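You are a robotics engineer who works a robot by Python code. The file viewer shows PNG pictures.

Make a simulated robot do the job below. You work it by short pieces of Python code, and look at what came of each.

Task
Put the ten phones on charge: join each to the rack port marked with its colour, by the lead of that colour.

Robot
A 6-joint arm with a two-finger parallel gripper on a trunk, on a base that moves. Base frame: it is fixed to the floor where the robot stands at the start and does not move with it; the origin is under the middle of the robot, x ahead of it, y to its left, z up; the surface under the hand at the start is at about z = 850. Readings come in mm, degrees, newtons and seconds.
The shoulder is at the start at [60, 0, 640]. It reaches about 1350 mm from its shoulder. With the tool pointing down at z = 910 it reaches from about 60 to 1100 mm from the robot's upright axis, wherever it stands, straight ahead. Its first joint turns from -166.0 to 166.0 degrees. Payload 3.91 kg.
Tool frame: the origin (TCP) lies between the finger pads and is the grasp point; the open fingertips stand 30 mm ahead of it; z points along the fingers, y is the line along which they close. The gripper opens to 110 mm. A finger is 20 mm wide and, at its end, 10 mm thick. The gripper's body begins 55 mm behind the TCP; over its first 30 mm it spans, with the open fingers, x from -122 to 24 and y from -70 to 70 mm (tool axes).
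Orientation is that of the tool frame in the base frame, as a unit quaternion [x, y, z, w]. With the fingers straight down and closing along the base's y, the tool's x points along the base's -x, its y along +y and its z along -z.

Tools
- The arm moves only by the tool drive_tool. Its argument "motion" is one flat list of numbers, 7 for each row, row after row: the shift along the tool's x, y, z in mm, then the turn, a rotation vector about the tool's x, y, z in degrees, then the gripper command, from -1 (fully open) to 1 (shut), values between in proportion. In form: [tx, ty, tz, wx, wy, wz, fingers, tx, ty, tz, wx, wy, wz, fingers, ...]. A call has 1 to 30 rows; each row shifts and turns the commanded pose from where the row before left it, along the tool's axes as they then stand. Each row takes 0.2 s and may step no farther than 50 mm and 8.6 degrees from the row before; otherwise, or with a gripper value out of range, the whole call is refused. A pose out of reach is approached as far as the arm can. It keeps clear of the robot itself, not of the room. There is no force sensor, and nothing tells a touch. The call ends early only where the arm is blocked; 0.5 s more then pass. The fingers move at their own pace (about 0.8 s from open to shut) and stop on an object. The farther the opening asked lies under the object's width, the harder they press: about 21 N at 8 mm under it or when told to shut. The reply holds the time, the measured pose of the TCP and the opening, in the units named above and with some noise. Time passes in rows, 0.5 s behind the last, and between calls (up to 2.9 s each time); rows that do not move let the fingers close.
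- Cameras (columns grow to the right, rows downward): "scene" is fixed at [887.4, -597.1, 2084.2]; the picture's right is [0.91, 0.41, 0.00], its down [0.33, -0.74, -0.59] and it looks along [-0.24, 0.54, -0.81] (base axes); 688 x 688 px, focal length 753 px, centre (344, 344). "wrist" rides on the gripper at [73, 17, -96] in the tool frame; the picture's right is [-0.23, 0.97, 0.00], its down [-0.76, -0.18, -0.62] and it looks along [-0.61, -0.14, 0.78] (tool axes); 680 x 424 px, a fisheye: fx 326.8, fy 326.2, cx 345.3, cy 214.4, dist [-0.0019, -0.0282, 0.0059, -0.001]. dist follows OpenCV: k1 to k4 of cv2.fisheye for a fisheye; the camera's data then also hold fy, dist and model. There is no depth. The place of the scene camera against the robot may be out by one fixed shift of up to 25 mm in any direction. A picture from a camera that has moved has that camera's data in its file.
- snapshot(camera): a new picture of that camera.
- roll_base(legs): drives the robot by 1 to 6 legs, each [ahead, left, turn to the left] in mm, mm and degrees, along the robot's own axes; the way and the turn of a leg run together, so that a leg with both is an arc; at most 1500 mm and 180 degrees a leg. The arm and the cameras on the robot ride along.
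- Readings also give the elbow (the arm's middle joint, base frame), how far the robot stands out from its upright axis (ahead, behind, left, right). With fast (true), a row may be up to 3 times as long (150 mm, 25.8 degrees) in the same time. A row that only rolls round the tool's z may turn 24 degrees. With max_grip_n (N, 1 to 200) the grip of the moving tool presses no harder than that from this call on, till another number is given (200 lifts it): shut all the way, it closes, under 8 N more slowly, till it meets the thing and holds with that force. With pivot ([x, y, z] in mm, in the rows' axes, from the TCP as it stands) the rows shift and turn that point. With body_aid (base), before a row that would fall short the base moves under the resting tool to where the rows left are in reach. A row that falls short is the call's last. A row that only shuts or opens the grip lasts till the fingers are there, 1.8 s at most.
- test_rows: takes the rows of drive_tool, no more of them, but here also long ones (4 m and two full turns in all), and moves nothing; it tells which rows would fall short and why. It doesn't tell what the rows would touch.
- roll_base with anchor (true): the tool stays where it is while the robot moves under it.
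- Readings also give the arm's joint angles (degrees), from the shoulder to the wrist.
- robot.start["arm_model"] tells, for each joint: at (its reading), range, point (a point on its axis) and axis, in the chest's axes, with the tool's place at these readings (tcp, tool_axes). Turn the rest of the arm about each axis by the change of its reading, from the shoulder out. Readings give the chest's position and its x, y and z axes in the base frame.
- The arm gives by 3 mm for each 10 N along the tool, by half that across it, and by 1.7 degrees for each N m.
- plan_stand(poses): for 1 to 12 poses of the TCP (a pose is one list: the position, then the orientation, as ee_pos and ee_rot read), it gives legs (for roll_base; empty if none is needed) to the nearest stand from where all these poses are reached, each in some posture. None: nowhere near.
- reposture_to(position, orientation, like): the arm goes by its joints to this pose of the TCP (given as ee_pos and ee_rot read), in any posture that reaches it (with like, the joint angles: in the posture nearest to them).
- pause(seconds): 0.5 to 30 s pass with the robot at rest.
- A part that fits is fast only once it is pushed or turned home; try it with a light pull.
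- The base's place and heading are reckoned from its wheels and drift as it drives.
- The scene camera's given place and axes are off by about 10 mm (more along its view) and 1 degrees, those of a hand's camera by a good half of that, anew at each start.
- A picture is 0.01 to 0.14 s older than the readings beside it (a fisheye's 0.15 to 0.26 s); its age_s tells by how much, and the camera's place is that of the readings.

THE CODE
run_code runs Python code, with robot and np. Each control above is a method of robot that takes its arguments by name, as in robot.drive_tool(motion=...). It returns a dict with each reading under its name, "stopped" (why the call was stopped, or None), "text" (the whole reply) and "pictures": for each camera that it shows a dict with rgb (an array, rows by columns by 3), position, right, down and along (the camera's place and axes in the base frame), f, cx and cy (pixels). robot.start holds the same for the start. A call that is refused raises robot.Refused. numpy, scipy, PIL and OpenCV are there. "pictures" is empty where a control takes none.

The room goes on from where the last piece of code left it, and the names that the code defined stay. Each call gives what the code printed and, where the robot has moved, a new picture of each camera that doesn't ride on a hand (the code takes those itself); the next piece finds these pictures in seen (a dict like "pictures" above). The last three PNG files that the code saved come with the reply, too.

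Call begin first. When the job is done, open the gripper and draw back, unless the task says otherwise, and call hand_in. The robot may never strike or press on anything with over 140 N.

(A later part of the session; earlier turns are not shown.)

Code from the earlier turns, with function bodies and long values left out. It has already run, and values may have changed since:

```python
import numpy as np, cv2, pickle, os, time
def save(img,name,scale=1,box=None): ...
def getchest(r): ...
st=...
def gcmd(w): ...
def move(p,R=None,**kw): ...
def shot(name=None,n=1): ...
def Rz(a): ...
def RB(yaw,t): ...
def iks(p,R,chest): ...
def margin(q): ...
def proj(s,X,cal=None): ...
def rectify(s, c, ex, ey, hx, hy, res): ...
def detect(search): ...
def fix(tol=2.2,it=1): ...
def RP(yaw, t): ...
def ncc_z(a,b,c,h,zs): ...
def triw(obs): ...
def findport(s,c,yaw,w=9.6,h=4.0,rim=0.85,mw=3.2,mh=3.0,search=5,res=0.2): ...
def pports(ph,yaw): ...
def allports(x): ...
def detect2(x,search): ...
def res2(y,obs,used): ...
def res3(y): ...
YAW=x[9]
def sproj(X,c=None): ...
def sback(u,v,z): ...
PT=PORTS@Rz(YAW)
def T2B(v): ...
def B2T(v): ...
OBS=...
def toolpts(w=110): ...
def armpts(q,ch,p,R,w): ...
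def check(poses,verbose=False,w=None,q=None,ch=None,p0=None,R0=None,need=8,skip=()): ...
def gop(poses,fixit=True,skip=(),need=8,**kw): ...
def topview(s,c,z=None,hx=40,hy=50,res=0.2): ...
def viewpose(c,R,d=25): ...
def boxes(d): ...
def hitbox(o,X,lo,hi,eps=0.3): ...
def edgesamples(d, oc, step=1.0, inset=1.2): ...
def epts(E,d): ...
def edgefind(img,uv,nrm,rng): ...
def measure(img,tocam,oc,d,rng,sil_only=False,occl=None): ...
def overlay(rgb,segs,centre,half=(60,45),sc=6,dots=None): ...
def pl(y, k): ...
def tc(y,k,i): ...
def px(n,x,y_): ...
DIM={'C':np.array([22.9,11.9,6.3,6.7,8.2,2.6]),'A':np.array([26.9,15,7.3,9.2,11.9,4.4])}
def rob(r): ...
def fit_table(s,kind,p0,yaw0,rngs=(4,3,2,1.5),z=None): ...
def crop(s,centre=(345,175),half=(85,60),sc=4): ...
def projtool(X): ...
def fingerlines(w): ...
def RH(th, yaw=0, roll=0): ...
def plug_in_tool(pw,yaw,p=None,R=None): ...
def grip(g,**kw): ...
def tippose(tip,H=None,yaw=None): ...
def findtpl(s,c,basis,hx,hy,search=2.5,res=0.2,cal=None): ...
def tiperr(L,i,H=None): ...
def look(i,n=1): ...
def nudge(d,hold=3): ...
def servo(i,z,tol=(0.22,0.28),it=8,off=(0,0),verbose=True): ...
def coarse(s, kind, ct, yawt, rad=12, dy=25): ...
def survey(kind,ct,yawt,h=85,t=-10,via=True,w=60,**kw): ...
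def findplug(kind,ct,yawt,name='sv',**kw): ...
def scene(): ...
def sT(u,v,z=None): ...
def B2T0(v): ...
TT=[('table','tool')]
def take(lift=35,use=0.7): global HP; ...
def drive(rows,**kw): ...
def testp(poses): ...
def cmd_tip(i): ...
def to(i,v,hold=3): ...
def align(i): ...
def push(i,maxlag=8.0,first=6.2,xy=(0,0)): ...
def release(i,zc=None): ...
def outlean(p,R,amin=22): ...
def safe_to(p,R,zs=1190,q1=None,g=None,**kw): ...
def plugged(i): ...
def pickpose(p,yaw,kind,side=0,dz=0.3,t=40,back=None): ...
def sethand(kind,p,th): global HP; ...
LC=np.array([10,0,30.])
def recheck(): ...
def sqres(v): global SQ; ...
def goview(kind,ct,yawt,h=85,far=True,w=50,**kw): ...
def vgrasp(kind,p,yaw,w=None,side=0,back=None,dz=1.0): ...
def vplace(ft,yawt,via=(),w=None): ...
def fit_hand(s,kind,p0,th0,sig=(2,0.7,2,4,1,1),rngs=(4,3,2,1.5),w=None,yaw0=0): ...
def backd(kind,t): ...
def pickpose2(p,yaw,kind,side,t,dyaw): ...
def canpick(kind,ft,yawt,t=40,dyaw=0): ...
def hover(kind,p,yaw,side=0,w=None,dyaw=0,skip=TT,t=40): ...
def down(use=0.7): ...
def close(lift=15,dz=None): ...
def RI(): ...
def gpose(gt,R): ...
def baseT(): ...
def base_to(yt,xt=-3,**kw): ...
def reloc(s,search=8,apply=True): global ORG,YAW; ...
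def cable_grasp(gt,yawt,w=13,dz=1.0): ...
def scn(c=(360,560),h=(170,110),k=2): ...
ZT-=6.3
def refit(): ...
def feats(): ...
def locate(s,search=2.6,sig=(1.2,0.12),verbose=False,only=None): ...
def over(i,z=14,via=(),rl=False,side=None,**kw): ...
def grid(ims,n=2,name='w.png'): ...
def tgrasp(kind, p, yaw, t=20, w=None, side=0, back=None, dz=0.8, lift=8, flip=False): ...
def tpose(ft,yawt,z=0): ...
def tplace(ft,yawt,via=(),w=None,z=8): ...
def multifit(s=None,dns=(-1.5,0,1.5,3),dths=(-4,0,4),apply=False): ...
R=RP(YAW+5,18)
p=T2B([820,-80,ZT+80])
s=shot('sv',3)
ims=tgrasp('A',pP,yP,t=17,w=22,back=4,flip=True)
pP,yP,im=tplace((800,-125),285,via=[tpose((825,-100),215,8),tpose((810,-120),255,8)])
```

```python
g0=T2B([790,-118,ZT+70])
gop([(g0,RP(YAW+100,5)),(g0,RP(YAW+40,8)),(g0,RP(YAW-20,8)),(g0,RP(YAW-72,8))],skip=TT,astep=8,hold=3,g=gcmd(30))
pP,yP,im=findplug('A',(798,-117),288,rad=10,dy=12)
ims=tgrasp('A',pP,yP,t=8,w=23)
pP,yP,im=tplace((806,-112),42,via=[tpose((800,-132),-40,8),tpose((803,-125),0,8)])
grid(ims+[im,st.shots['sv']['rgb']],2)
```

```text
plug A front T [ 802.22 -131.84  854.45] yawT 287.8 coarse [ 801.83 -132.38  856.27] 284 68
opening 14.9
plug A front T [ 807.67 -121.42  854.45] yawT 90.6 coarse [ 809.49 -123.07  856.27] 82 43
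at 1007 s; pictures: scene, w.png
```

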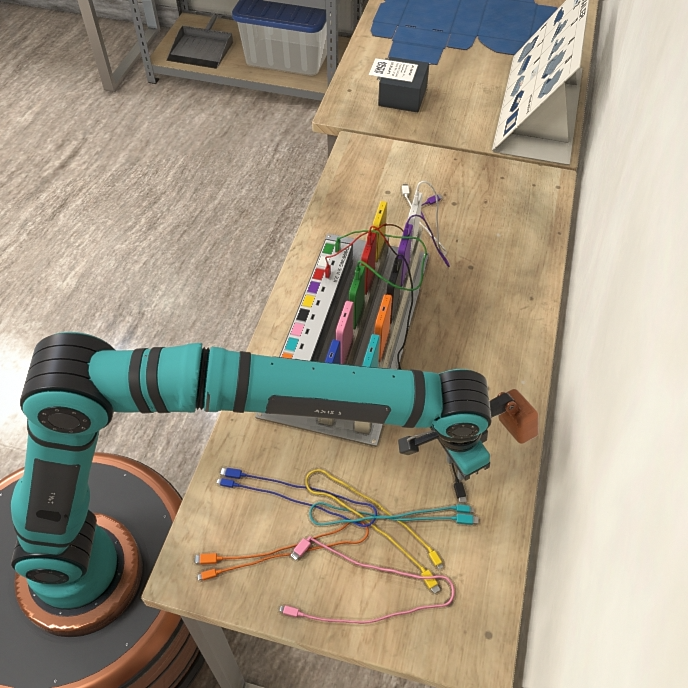

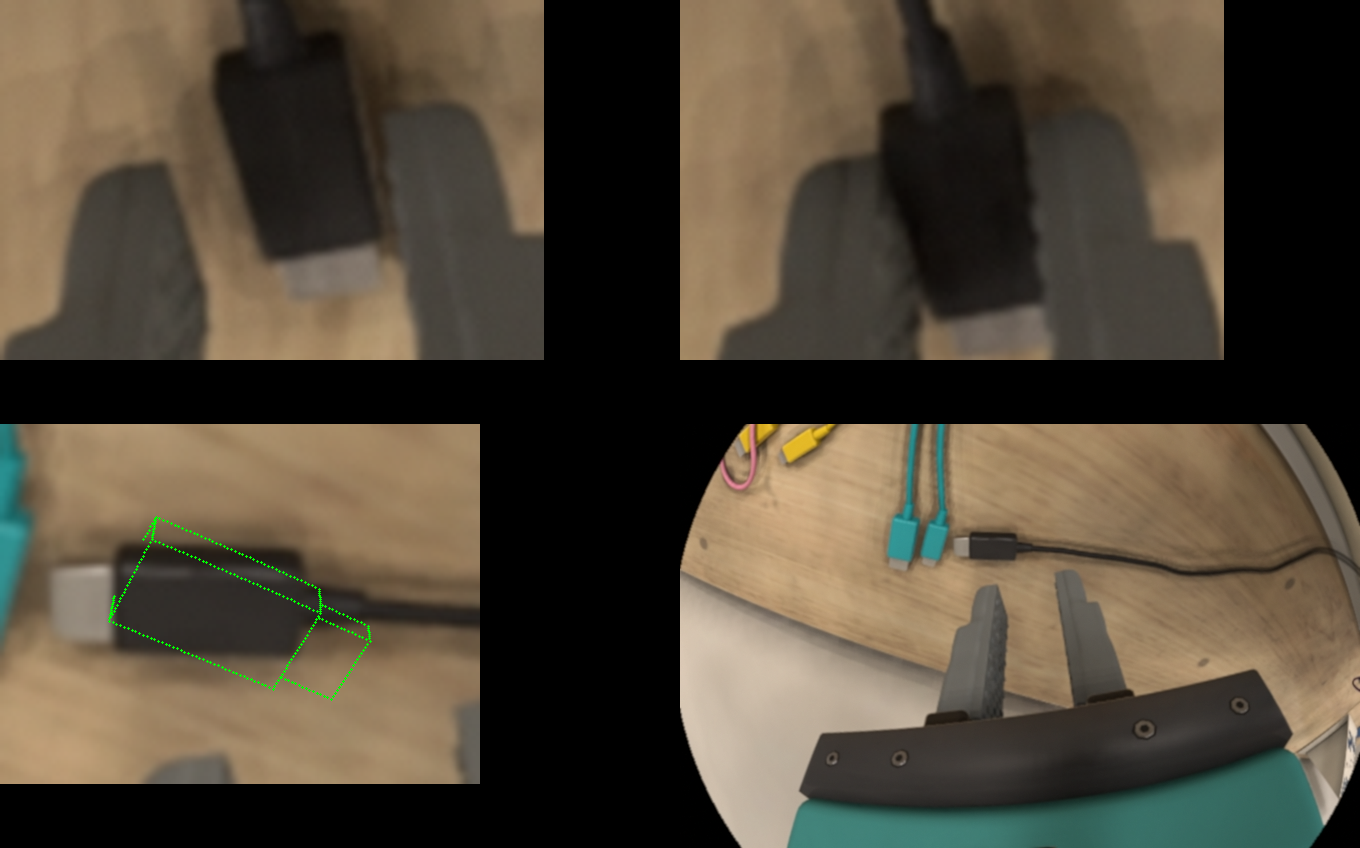

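```python
def clr(P,R,ch=None,w=24,q0=None):
    ch=getchest(st.r) if ch is None else ch
    qs=[q for q in iks(P,R,ch) if q[4]>0]
    if not qs: return None,{},-99
    qs.sort(key=lambda q:-margin(q)); q=qs[0]
    X,rad,nm=armpts(q,ch,P,R,w); X=B2T(X); cl={}; nm=np.array(nm)
    for k,(lo,hi) in OBS.items():
        d=np.maximum(np.array(lo)-X,X-np.array(hi)); d=np.linalg.norm(np.maximum(d,0),axis=1)+np.minimum(d.max(1),0)-rad
        if k=='table': d=d[nm!='tool']; n2=nm[nm!='tool']
        else: n2=nm
        cl[(k,n2[d.argmin()])]=round(float(d.min()),1)
    k=min(cl,key=cl.get)
    return q,(k,cl[k]),cl[k]
def chest_at(yt,xt=-3):
    cp,cR=getchest(st.r); b=baseT()[0]; return cp+Rz(YAW)@np.array([xt-b[0],yt-b[1],0]),cR
for yb in(-338,-560):
  ch=chest_at(yb)
  for ft in((810,-148),(850,-120),(880,-70),(900,-30),(900,60),(900,160)):
    y0=np.degrees(np.arctan2(ft[1]-110,ft[0]-650))
    out=[]
    for t in(40,35,30):
      for dy in (0,22):
        P,R=pickpose2(T2B([ft[0],ft[1],0]),YAW+y0,'A',0,t,dy); q,k,c=clr(P,R,ch); out.append('%d/%d:%s%.0f'%(t,dy,k[0][0][:4] if k else '',c))
    print(yb,ft,round(y0),' '.join(out))
```

```text
-338 (810, -148) -58 40/0:far-34 40/22:far-32 35/0:far-21 35/22:far-18 30/0:far-6 30/22:far-2
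-338 (850, -120) -49 40/0:far-29 40/22:far-23 35/0:far-18 35/22:far-10 30/0:far-5 30/22:far2
-338 (880, -70) -38 40/0:far-30 40/22:far-32 35/0:far-18 35/22:far-16 30/0:far-8 30/22:far-3
-338 (900, -30) -29 40/0:far-28 40/22:far-28 35/0:far-18 35/22:far-19 30/0:wall-22 30/22:wall-17
-338 (900, 60) -11 40/0:far-34 40/22:far-31 35/0:far-23 35/22:far-22 30/0:wall-17 30/22:wall-17
-338 (900, 160) 11 40/0:far-37 40/22:far-28 35/0:far-24 35/22:far-22 30/0:far-19 30/22:wall-19
-560 (810, -148) -58 40/0:far-22 40/22:far-16 35/0:far-7 35/22:far-3 30/0:far10 30/22:far12
-560 (850, -120) -49 40/0:far-18 40/22:far-8 35/0:far-3 35/22:far6 30/0:far12 30/22:far21
-560 (880, -70) -38 40/0:far-29 40/22:far-14 35/0:far-15 35/22:far-1 30/0:wall-2 30/22:wall-2
-560 (900, -30) -29 40/0:far-40 40/22:far-14 35/0:far-28 35/22:wall-6 30/0:wall-22 30/22:wall-17
-560 (900, 60) -11 40/0:far-55 40/22:far-40 35/0:far-48 35/22:far-28 30/0:far-45 30/22:far-26
-560 (900, 160) 11 40/0:far-59 40/22:far-44 35/0:far-48 35/22:far-49 30/0:far-56 30/22:far-46
at 1007 s; pictures: none, as the robot has not moved
```

```python
g0=T2B([795,-122,ZT+70])
gop([(g0,RP(YAW-15,8)),(g0,RP(YAW-66,12))],skip=TT,astep=8,hold=3,g=gcmd(30))
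pP,yP,im=findplug('A',(806,-132),-68,rad=14,dy=16)
ims=tgrasp('A',pP,yP,t=20,w=22,back=17)
pP,yP,im=tplace((852,-122),0,via=[tpose((835,-130),-45,8)],z=4)
grid(ims+[im,st.shots['sv']['rgb']],2)
```

```text
plug A front T [ 813.05 -149.77  854.45] yawT -65.5 coarse [ 813.21 -150.93  856.27] -68 76
opening 15.1
plug A front T [ 842.48 -134.8   854.45] yawT -48.8 coarse [ 843.58 -135.03  856.27] -40 79
at 1023 s; pictures: scene, w.png
```

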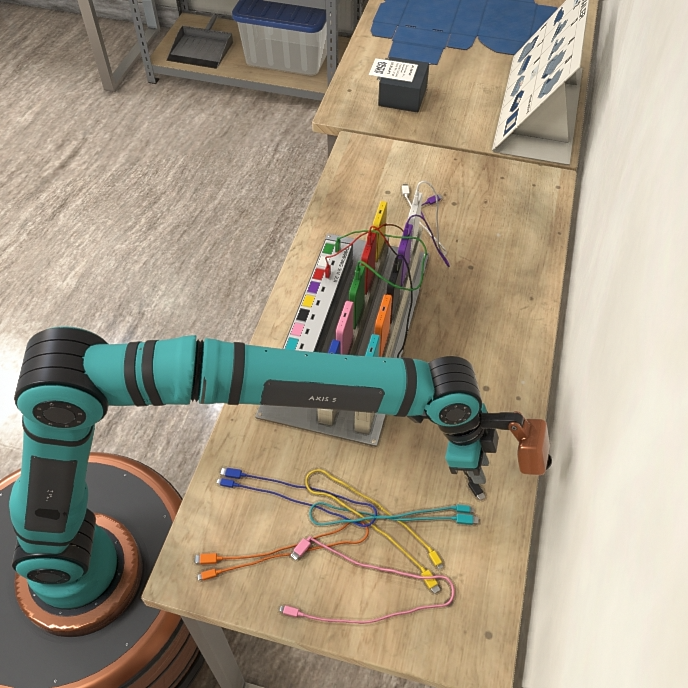

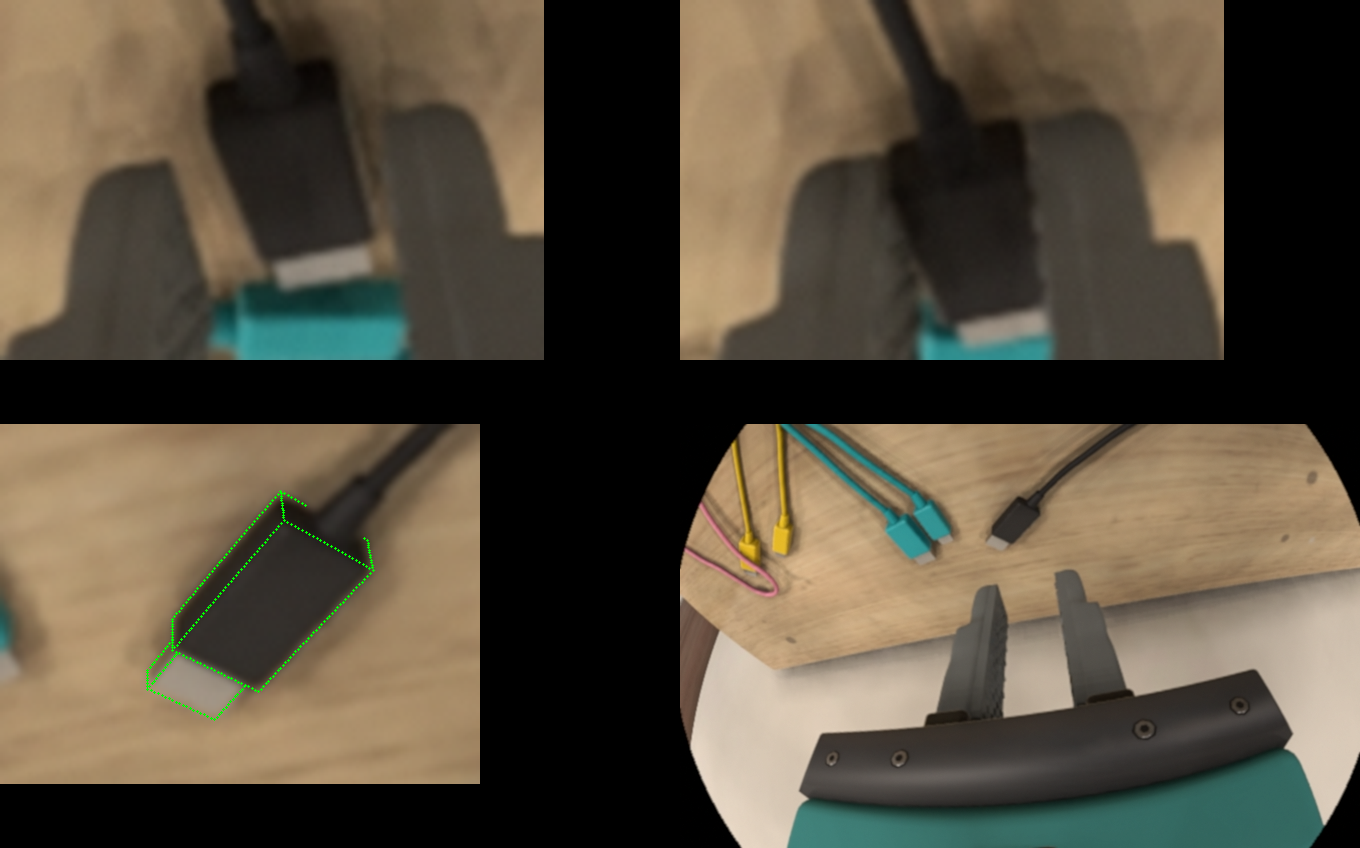

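```python
def cage_pick(ft,yawt,via=(),t=40,z=5,extra=4.0):
    k=st.tg; kind=k['kind']; W=DIM[kind][1]
    gop(list(via)+[tpose(ft,yawt,z)],skip=TT,step=12,astep=6,hold=2); P,R=tpose(ft,yawt,0.0); move(P,hold=3,step=6)
    grip(gcmd(W+extra)); drive([[0,0,0,0,0,0,st.g]])
    p=T2B([ft[0],ft[1],ZT+DIM[kind][2]/2]); yaw=YAW+yawt
    t0=np.degrees(np.arccos(-R[2,2])); L0=P+R@LC; P1,R1=pickpose2(p,yaw,kind,0,t,0); L1=P1+R1@LC+[0,0,1.2]
    ps=[]
    for f in np.linspace(0,1,6)[1:]:
        Rk=RP(yaw,t0+(t-t0)*f); ps.append((L0+(L1-L0)*f-Rk@LC,Rk))
    tx=testp(ps)
    if 'every row' not in tx: raise RuntimeError(tx)
    gop(ps,skip=TT,astep=4.5,hold=4)
    p0=plug_in_tool(p,yaw)
    h0=fit_hand(shot('pre',2),kind,p0,90-t,sig=(2,2,2.5,2.5,10,2),w=st.r['opening'],rngs=(7,6,5,4,3,2,1.5))
    gap=-((h0['p']-LC)@h0['R'][:,2])+DIM[kind][2]/2
    print('caged: gap %.1f'%gap,h0['y'],'a %.1f'%((h0['p']-LC)@h0['R'][:,0]),'opening',st.r['opening'])
    st.pick=dict(kind=kind,t=t,dyaw=h0['y'][4],gap=gap,h0=h0)
    return h0['im']
canpick('A',(845,-128),10)
g0=T2B([830,-122,ZT+70])
gop([(g0,RP(YAW-48,20))],skip=TT,astep=8,hold=3,g=gcmd(30))
pP,yP,im=findplug('A',(833,-124),-49,rad=10,dy=12)
ims=tgrasp('A',pP,yP,t=20,w=22,back=9.5,dz=0.3)
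ims.append(cage_pick((848,-128),10,via=[tpose((846,-132),-20,6)]))
grid(ims+[crop(st.shots['pre'],(345,165),(45,36),5)],2)
```

```text
ok margin 41.8 ikerr 0.0 jump 0.1 q end [-27.   9. 105. -10.  27.  14.] j7 14.0 14.0 {('table', 'tool'): 2.3, ('table', 'cam'): 34.3}
plug A front T [ 844.01 -135.93  854.45] yawT -49.3 coarse [ 845.01 -137.21  856.27] -49 88
opening 14.8
caged: gap -0.2 [-1.11  1.72  0.82 -1.95 -0.01  1.35] a 17.3 opening 18.9
at 1036 s; pictures: scene, w.png
```

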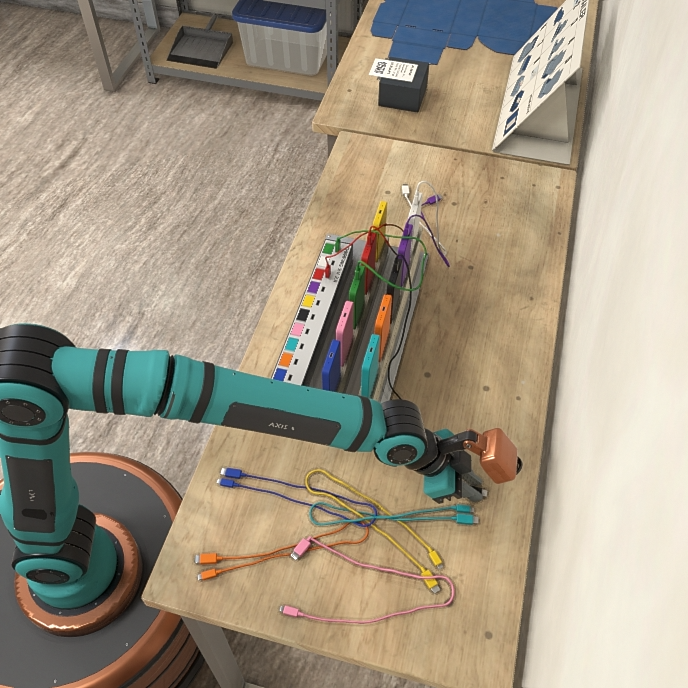

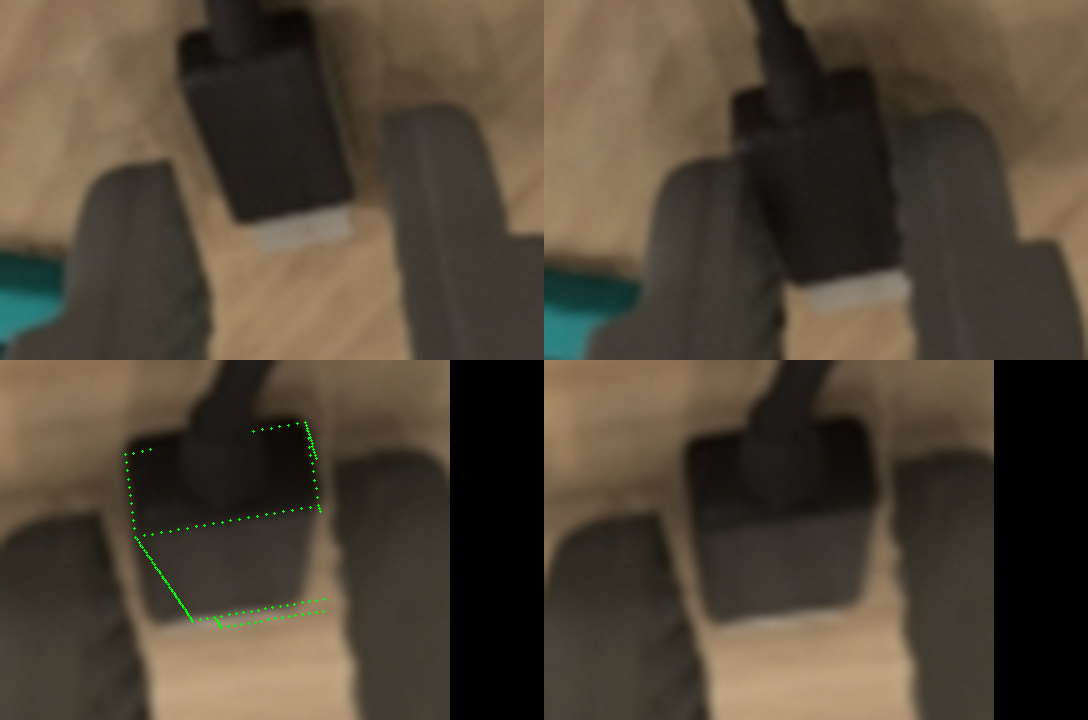

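```python
s=st.shots['pre']; p0=plug_in_tool(T2B([848,-128,ZT+3.65]),YAW+10)
for y0 in(-6,-10):
    h0=fit_hand(s,'A',p0+[0,0,0],50,sig=(2,2,2.5,2.5,10,2),w=st.r['opening'],rngs=(5,4,3,2,1.5),yaw0=y0)
    gap=-((h0['p']-LC)@h0['R'][:,2])+3.65; print(gap,h0['y'],(h0['p']-LC)@h0['R'][:,0])
st.pick['h0']=h0
a=close(dz=1.2); res=multifit(dns=(-1,0,1.5),dths=(-2,2))
grid([h0['im'],a,res[0]['im']],3)
```

```text
0.14113751456587842 [-2.46 -2.69  1.16  0.35 -3.98  0.11] 16.282174631037044
0.24798783201291474 [ 0.14 -1.52  0.31 -1.78 -6.99 -0.87] 18.18139269300157
opening 15.0 15.0 a 18.2 in hand [-0.31 -0.01 -0.26  1.02  0.78  0.4 ]
29.6 p [-5.78 -0.09 38.44] th 50.8 a 17.6 n 3.4 [0.51 0.36]
29.1 p [-5.81 -0.11 38.45] th 51.0 a 17.6 n 3.4 [0.52 0.37]
29.0 p [-5.72 -0.2  38.28] th 50.9 a 17.4 n 3.5 [0.25 0.4 ]
28.7 p [-5.   -0.27 39.4 ] th 48.1 a 17.4 n 3.0 [0.13 0.26]
27.2 p [-5.74  0.06 38.42] th 48.0 a 17.3 n 4.3 [0.36 0.19]
at 1040 s; pictures: scene, w.png
```

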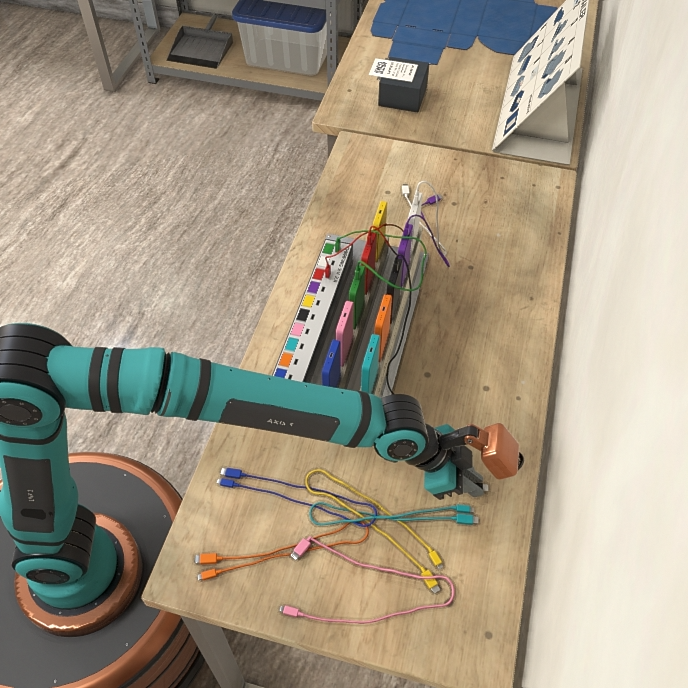

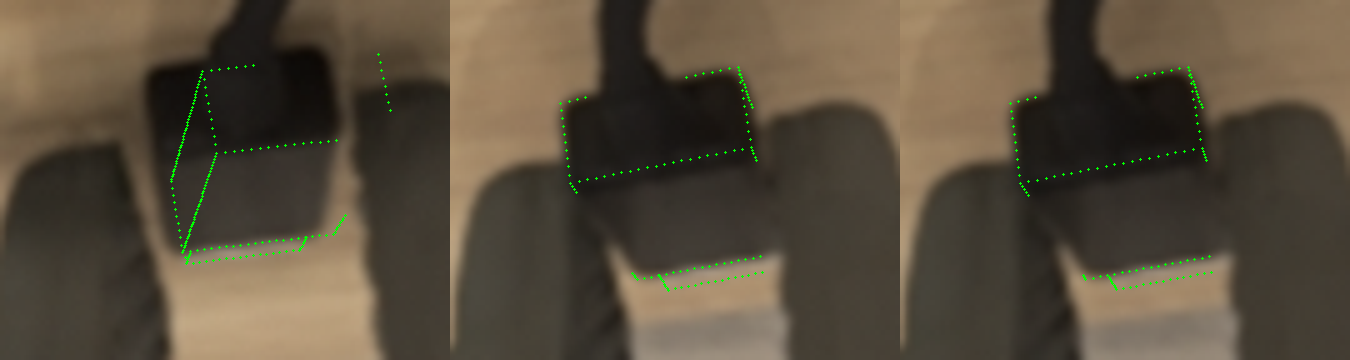

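```python
sethand('A',res[0]['p'],res[0]['th']+0.2)
y=YAW+10
W=[gpose([825,-115,930],RP(y,28)),gpose([790,-50,1060],RP(y+25,8)),gpose([770,60,1170],RP(y+80,0)),gpose([720,180,1220],RB(YAW-25,15)),gpose([620,200,1220],RB(YAW-10,30))]
gop(W,skip=TT,step=25,hold=2)
s=shot('cur'); grid([s['rgb']],1); save(scn((385,290),(130,130),4),'b.png')
```

```text
NOT OK margin -11.3 ikerr 16.2 jump 11.2 q end [ -62.   18.   52.  -26.   94. -124.] j7 -124.0 12.0 {('table', 'tool'): 31.1, ('wall', 'tool'): 36.9, ('table', 'upper'): 19.1}
Traceback (most recent call last):
  File "code132", line 4, in <module>
    gop(W,skip=TT,step=25,hold=2)
    ~~~^^^^^^^^^^^^^^^^^^^^^^^^^^
RuntimeError: path not ok
at 1040 s; pictures: none, as the robot has not moved
```

```python
W=[gpose([825,-115,930],RP(y,28)),gpose([780,-60,1050],RP(y+25,10)),gpose([720,20,1130],RP(y+85,0)),gpose([700,130,1180],RB(YAW-20,25)),gpose([650,205,1190],RB(YAW-5,35))]
print(testp(W))
gop(W,skip=TT,step=25,hold=2)
s=shot('cur'); grid([s['rgb']],1); save(scn((385,290),(130,130),4),'b.png')
```

```text
every row is in reach
at 1050 s; pictures: scene, w.png, b.png
```

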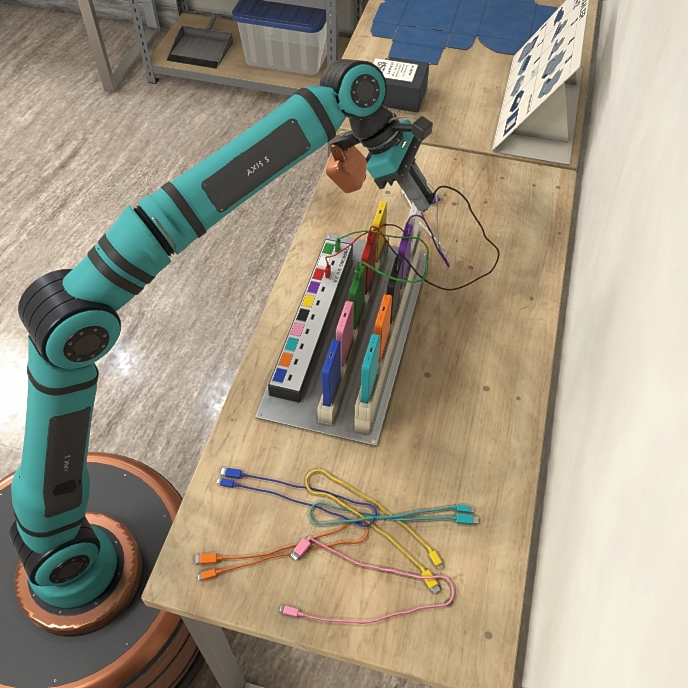

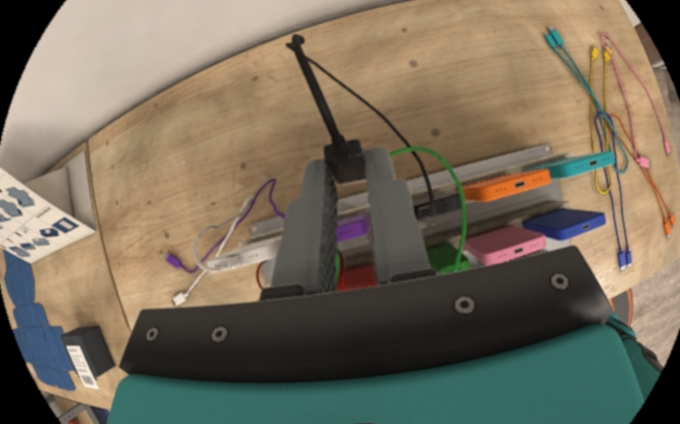

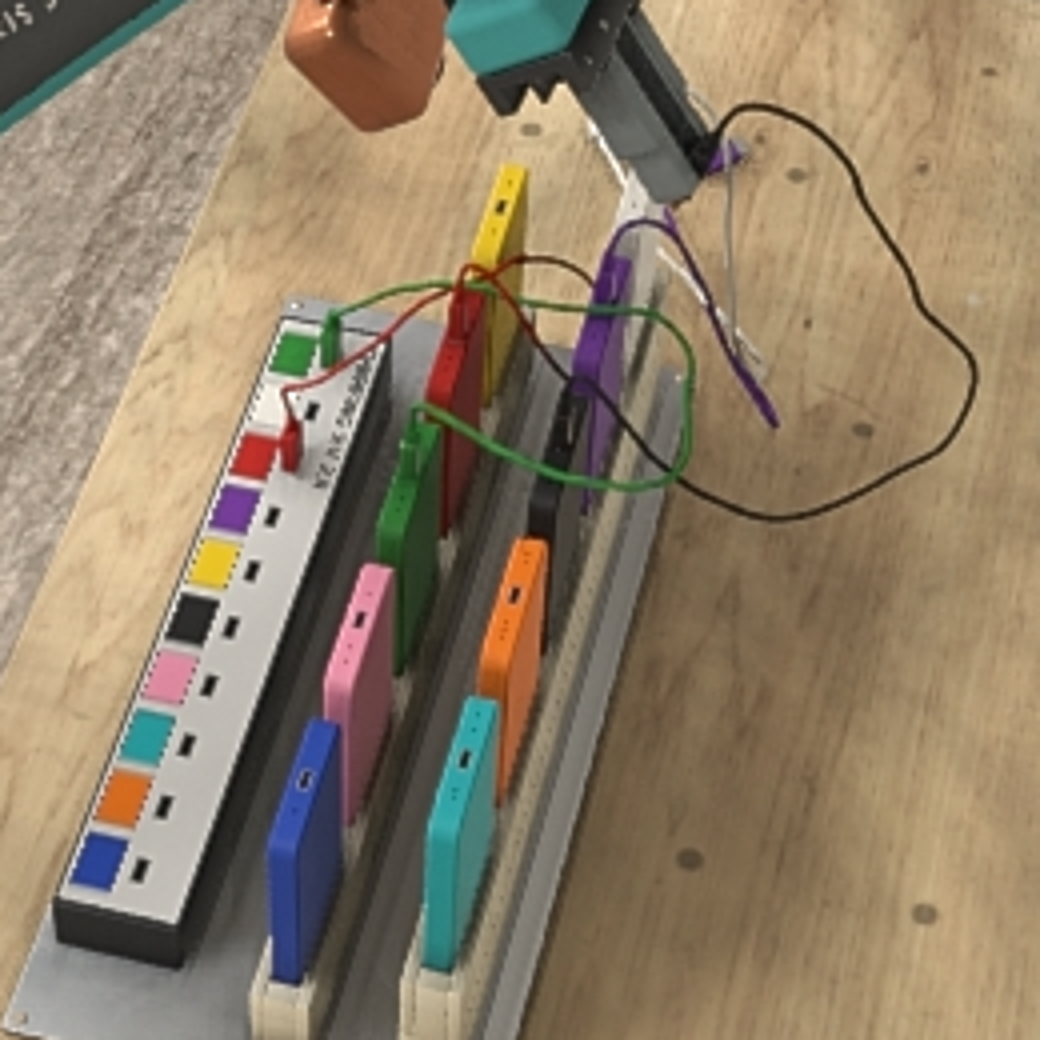

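```python
W=[gpose([560,210,1170],RI()),gpose([490,205,1100],RI()),gpose([465,175,1020],RI()),tippose(T2B(PT[4]+[0,0,30]))]
gop(W,step=18,hold=3)
s=shot('cur',3); res=multifit(s,dns=(-1,0,1),dths=(-2,0,2))
grid([s['rgb'],res[0]['im']],2); save(scn((385,290),(130,130),4),'b.png')
```

```text
29.5 p [-5.27 -0.1  38.29] th 51.5 a 17.1 n 3.0 [-0.03  0.17]
29.2 p [-5.27 -0.11 38.11] th 51.7 a 17.0 n 3.1 [-0.08  0.19]
29.1 p [-5.25 -0.11 38.2 ] th 51.7 a 17.0 n 3.0 [-0.07  0.2 ]
29.0 p [-5.22 -0.11 38.16] th 51.5 a 17.0 n 3.1 [-0.1   0.18]
28.3 p [-5.24 -0.08 38.41] th 51.3 a 17.2 n 3.0 [0.02 0.15]
at 1055 s; pictures: scene, w.png, b.png
```

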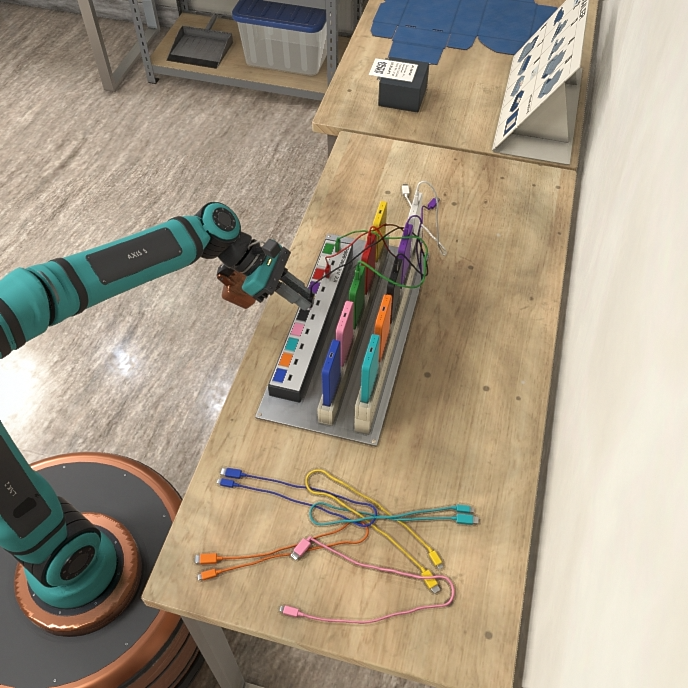

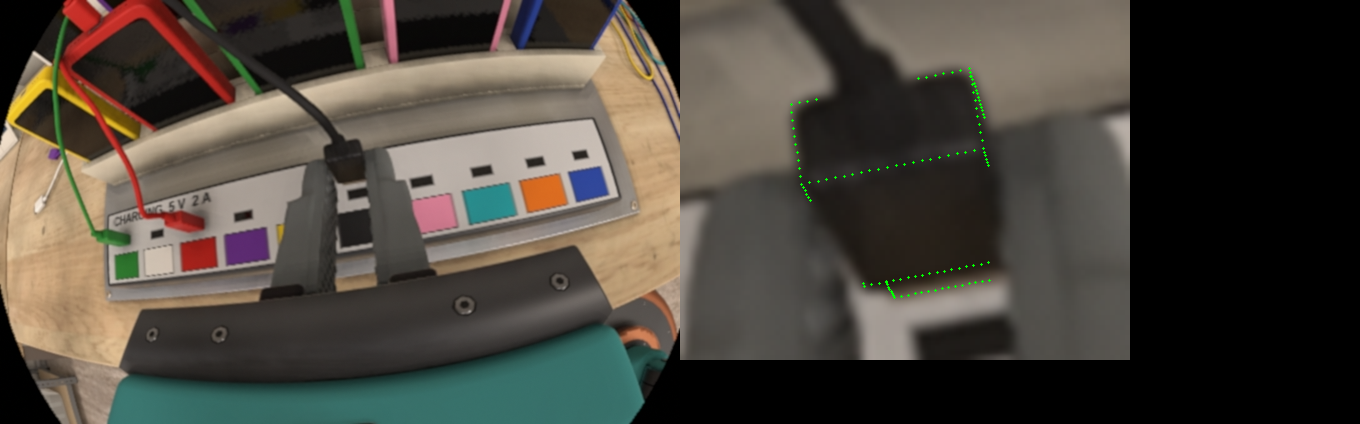

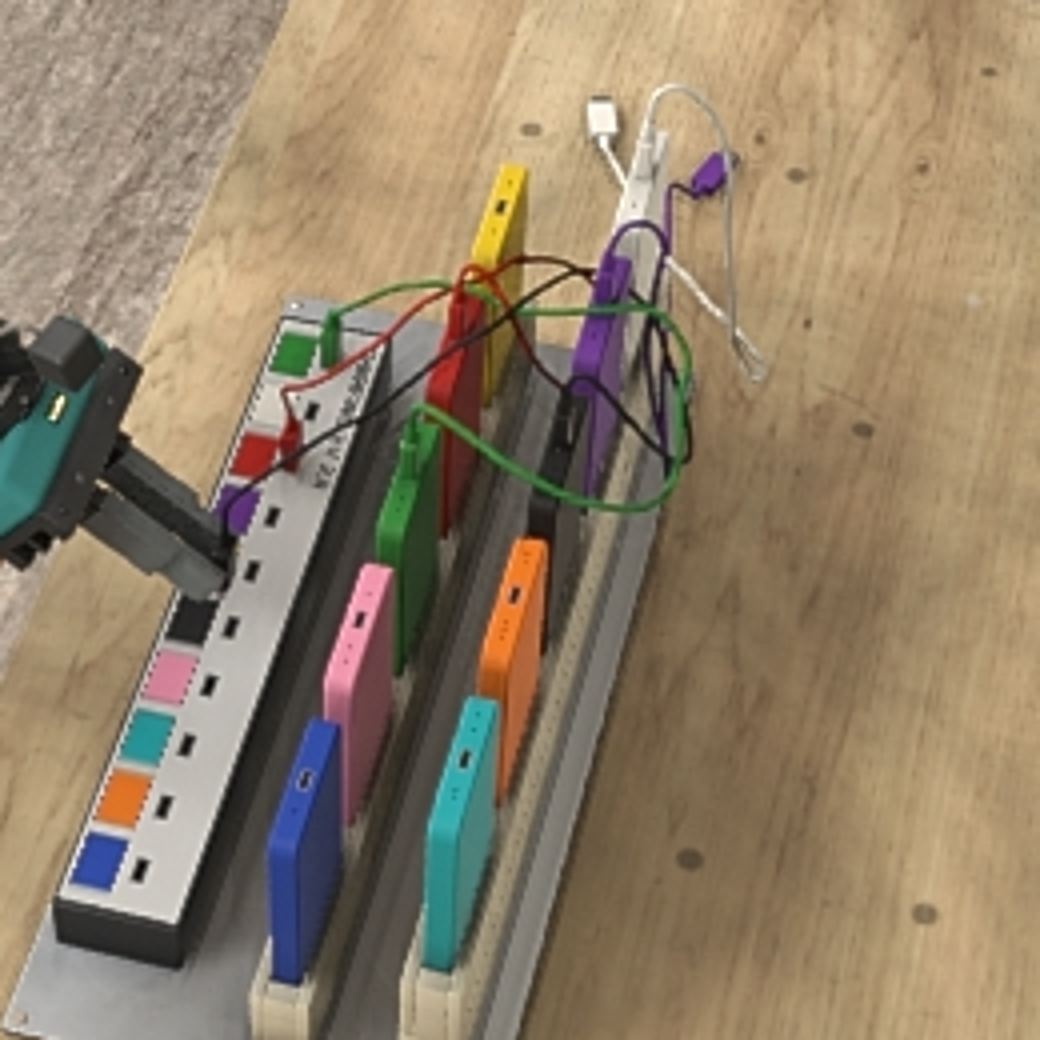

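```python
sethand('A',res[0]['p'],res[0]['th'])
ims=over(4); ok=push(4); ims.append(crop(st.s,(345,170),(60,45),5))
if ok: ims+=release(4); plugged(4)
grid(ims,2); save(scn((385,290),(130,130),4),'b.png')
```

```text
aligned [-0.39  0.73  2.48] sd [0.03 0.05 0.06] marks 12 0 scatter [0.34 0.46 0.3 ] rot [0.13 0.06 0.26]
['slot0', 'slot1', 'slot2', 'slot3', 'slot6', 'slot8', 'sq0', 'sq1', 'sq2', 'sq6', 'sq7', 'sq9']
seated 0.8:(0.4 -0.1 0.6) -0.7:(0.7 0.3 -0.8) -2.2:(0.6 -0.1 -1.5) -3.7:(0.6 0.1 -2.1) -5.2:(0.7 0.1 -3.2) -7.2:(0.7 0.0 -4.4) -9.2:(0.7 0.0 -5.4) -11.2:(0.7 0.1 -8.8) -13.2:(0.7 0.1 -9.6) -15.2:(0.7 0.1 -9.7) -17.2:(0.7 0.1 -9.6)
at 1074 s; pictures: scene, w.png, b.png
```

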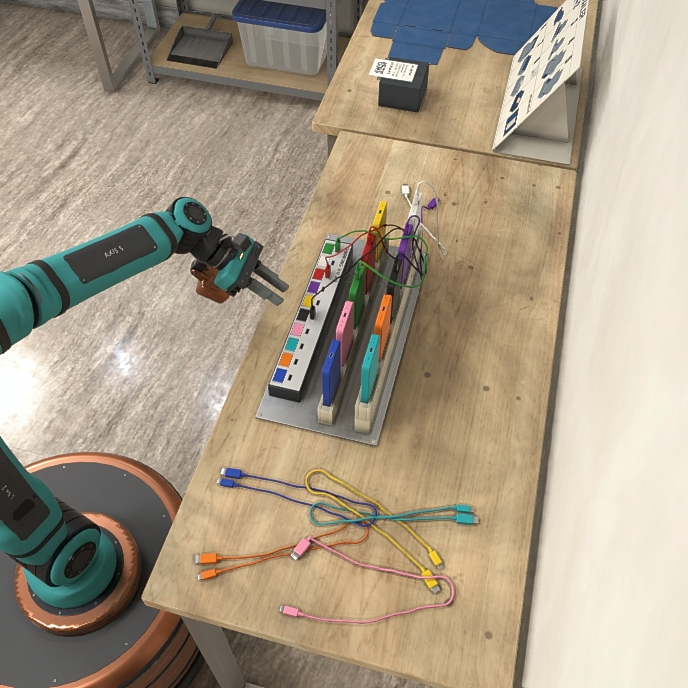

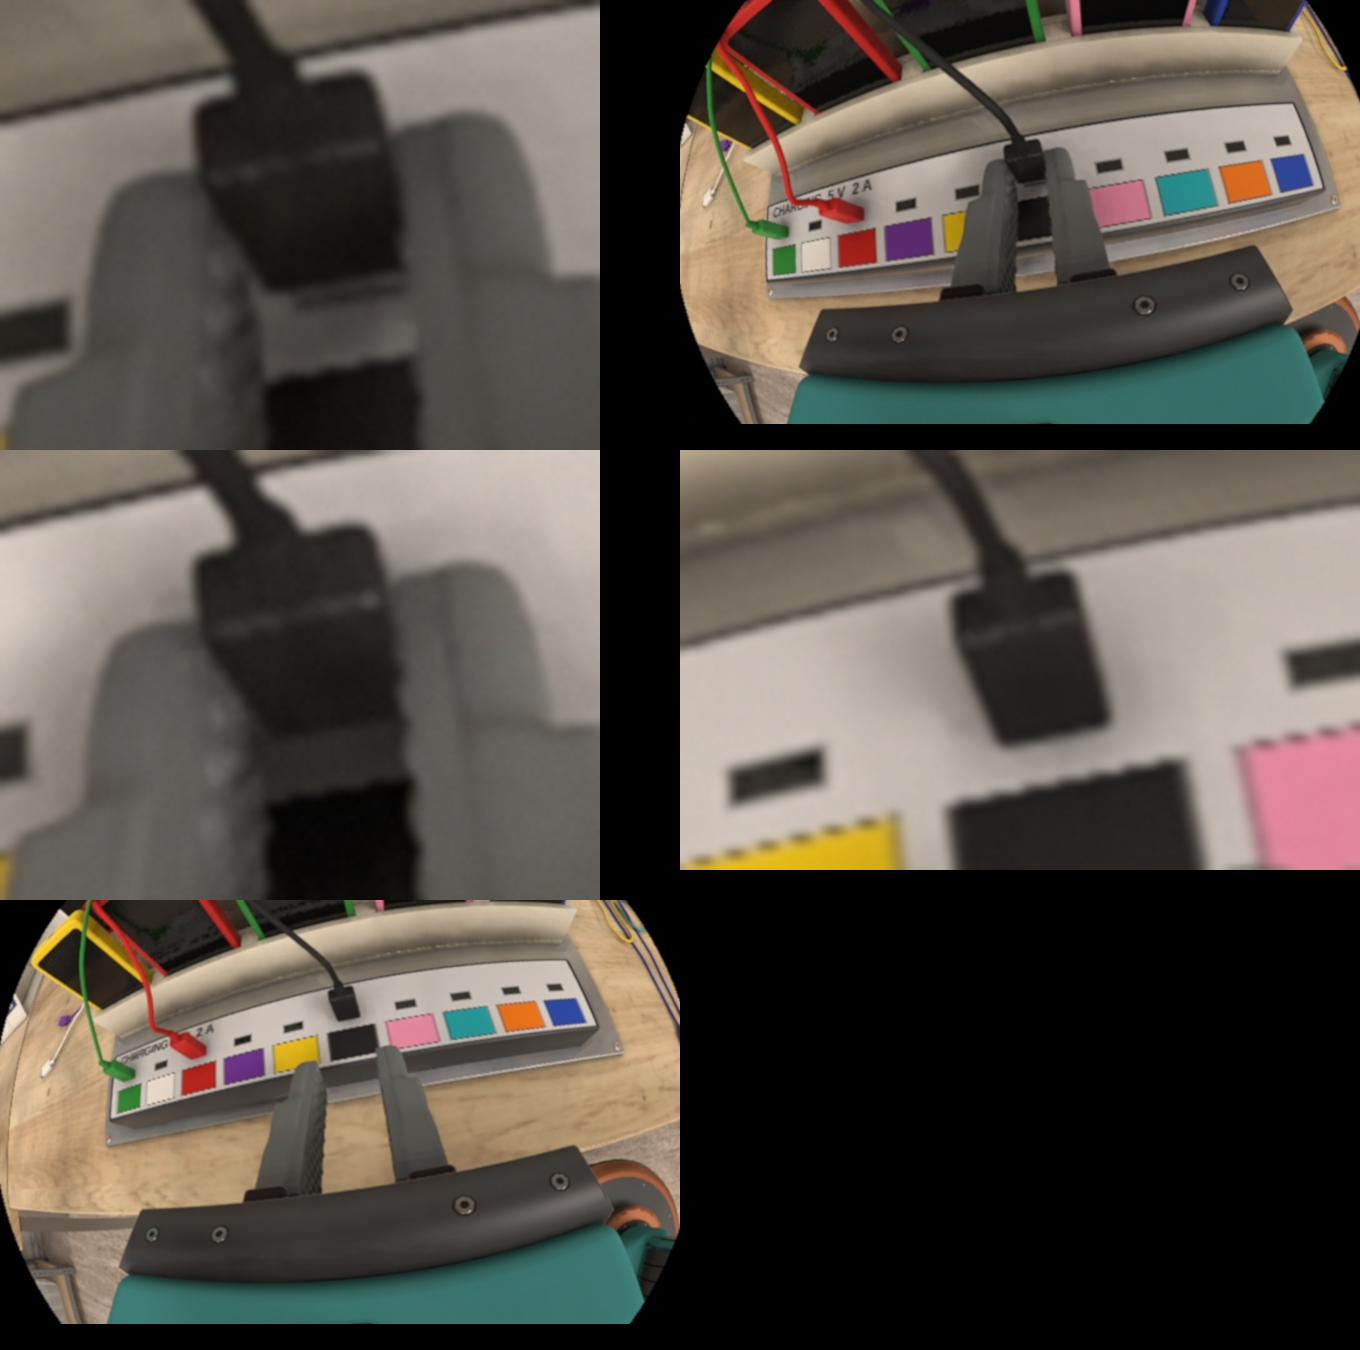

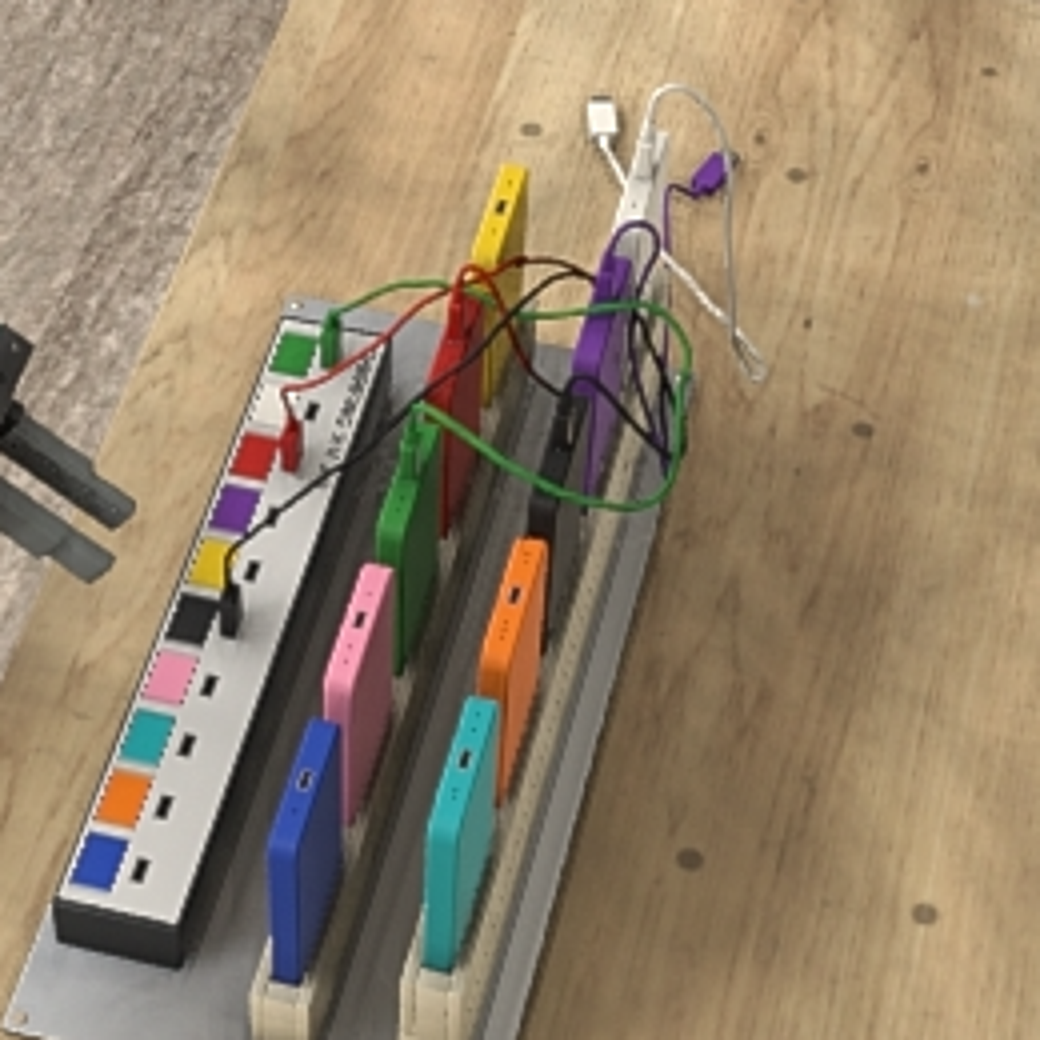

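```python
gop([(T2B([390,100,1080]),RB(YAW,50)),(T2B([440,-20,1200]),RB(YAW,25))],g=gcmd(100))
R=RP(YAW+0,-12); p=T2B([600,-260,ZT+110])
safe_to(p,R,zs=1200,g=gcmd(100))
s=shot('heap1',4)
save(topview(s,(600,-240),hx=110,hy=130,res=0.22),'a.png'); save(s['rgb'],'b.png')
```

```text
at 1086 s; pictures: scene, a.png, b.png
```

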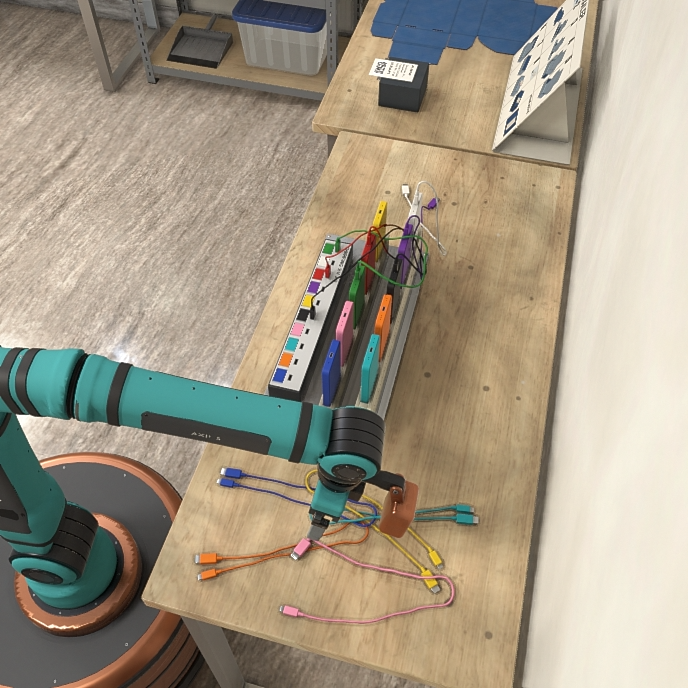

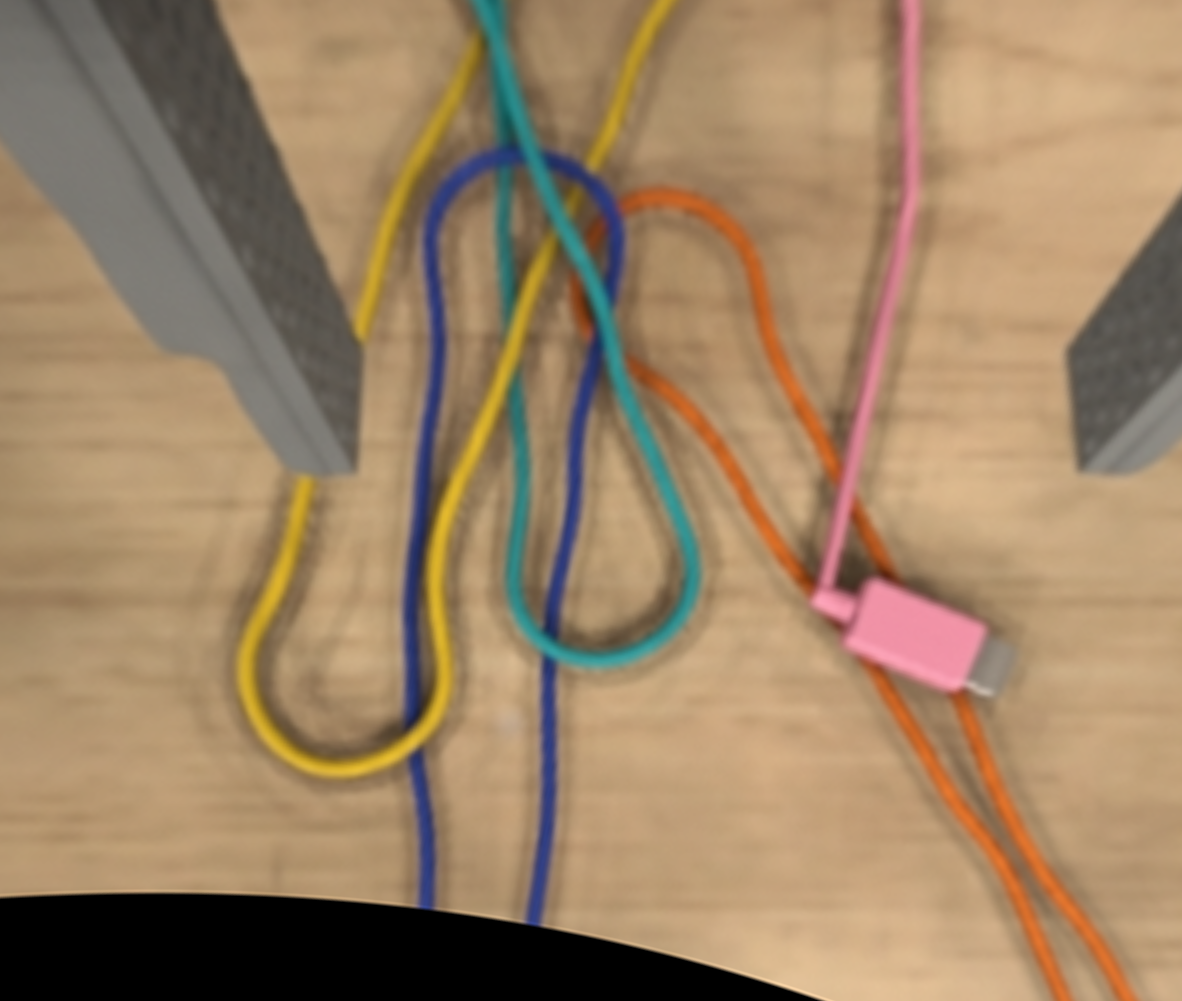

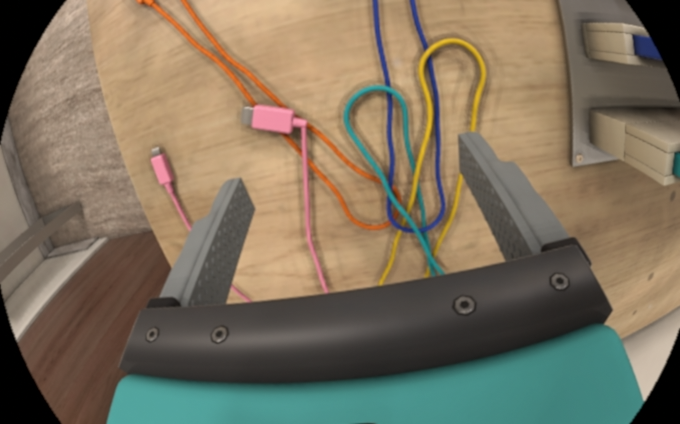

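```python
R=RP(YAW+5,12); p=T2B([800,-178,ZT+80])
gop([(T2B([700,-220,ZT+130]),RP(YAW+3,0)),(p,R)],g=gcmd(70),hold=3,skip=TT)
pC,yC,im1=findplug('C',(808,-166),5,rad=10,dy=12)
pA,yA,im2=findplug('A',(810,-187),3,rad=10,dy=12)
s=st.shots['sv']
grid([im1,im2,s['rgb'],topview(s,(800,-178),hx=50,hy=60,res=0.22)],2)
```

```text
plug C front T [ 830.67 -168.98  853.95] yawT 6.9 coarse [ 830.12 -168.57  855.52] 9 95
plug A front T [ 833.52 -187.32  854.45] yawT 8.7 coarse [ 833.86 -186.84  856.27] 11 62
at 1089 s; pictures: scene, w.png
```

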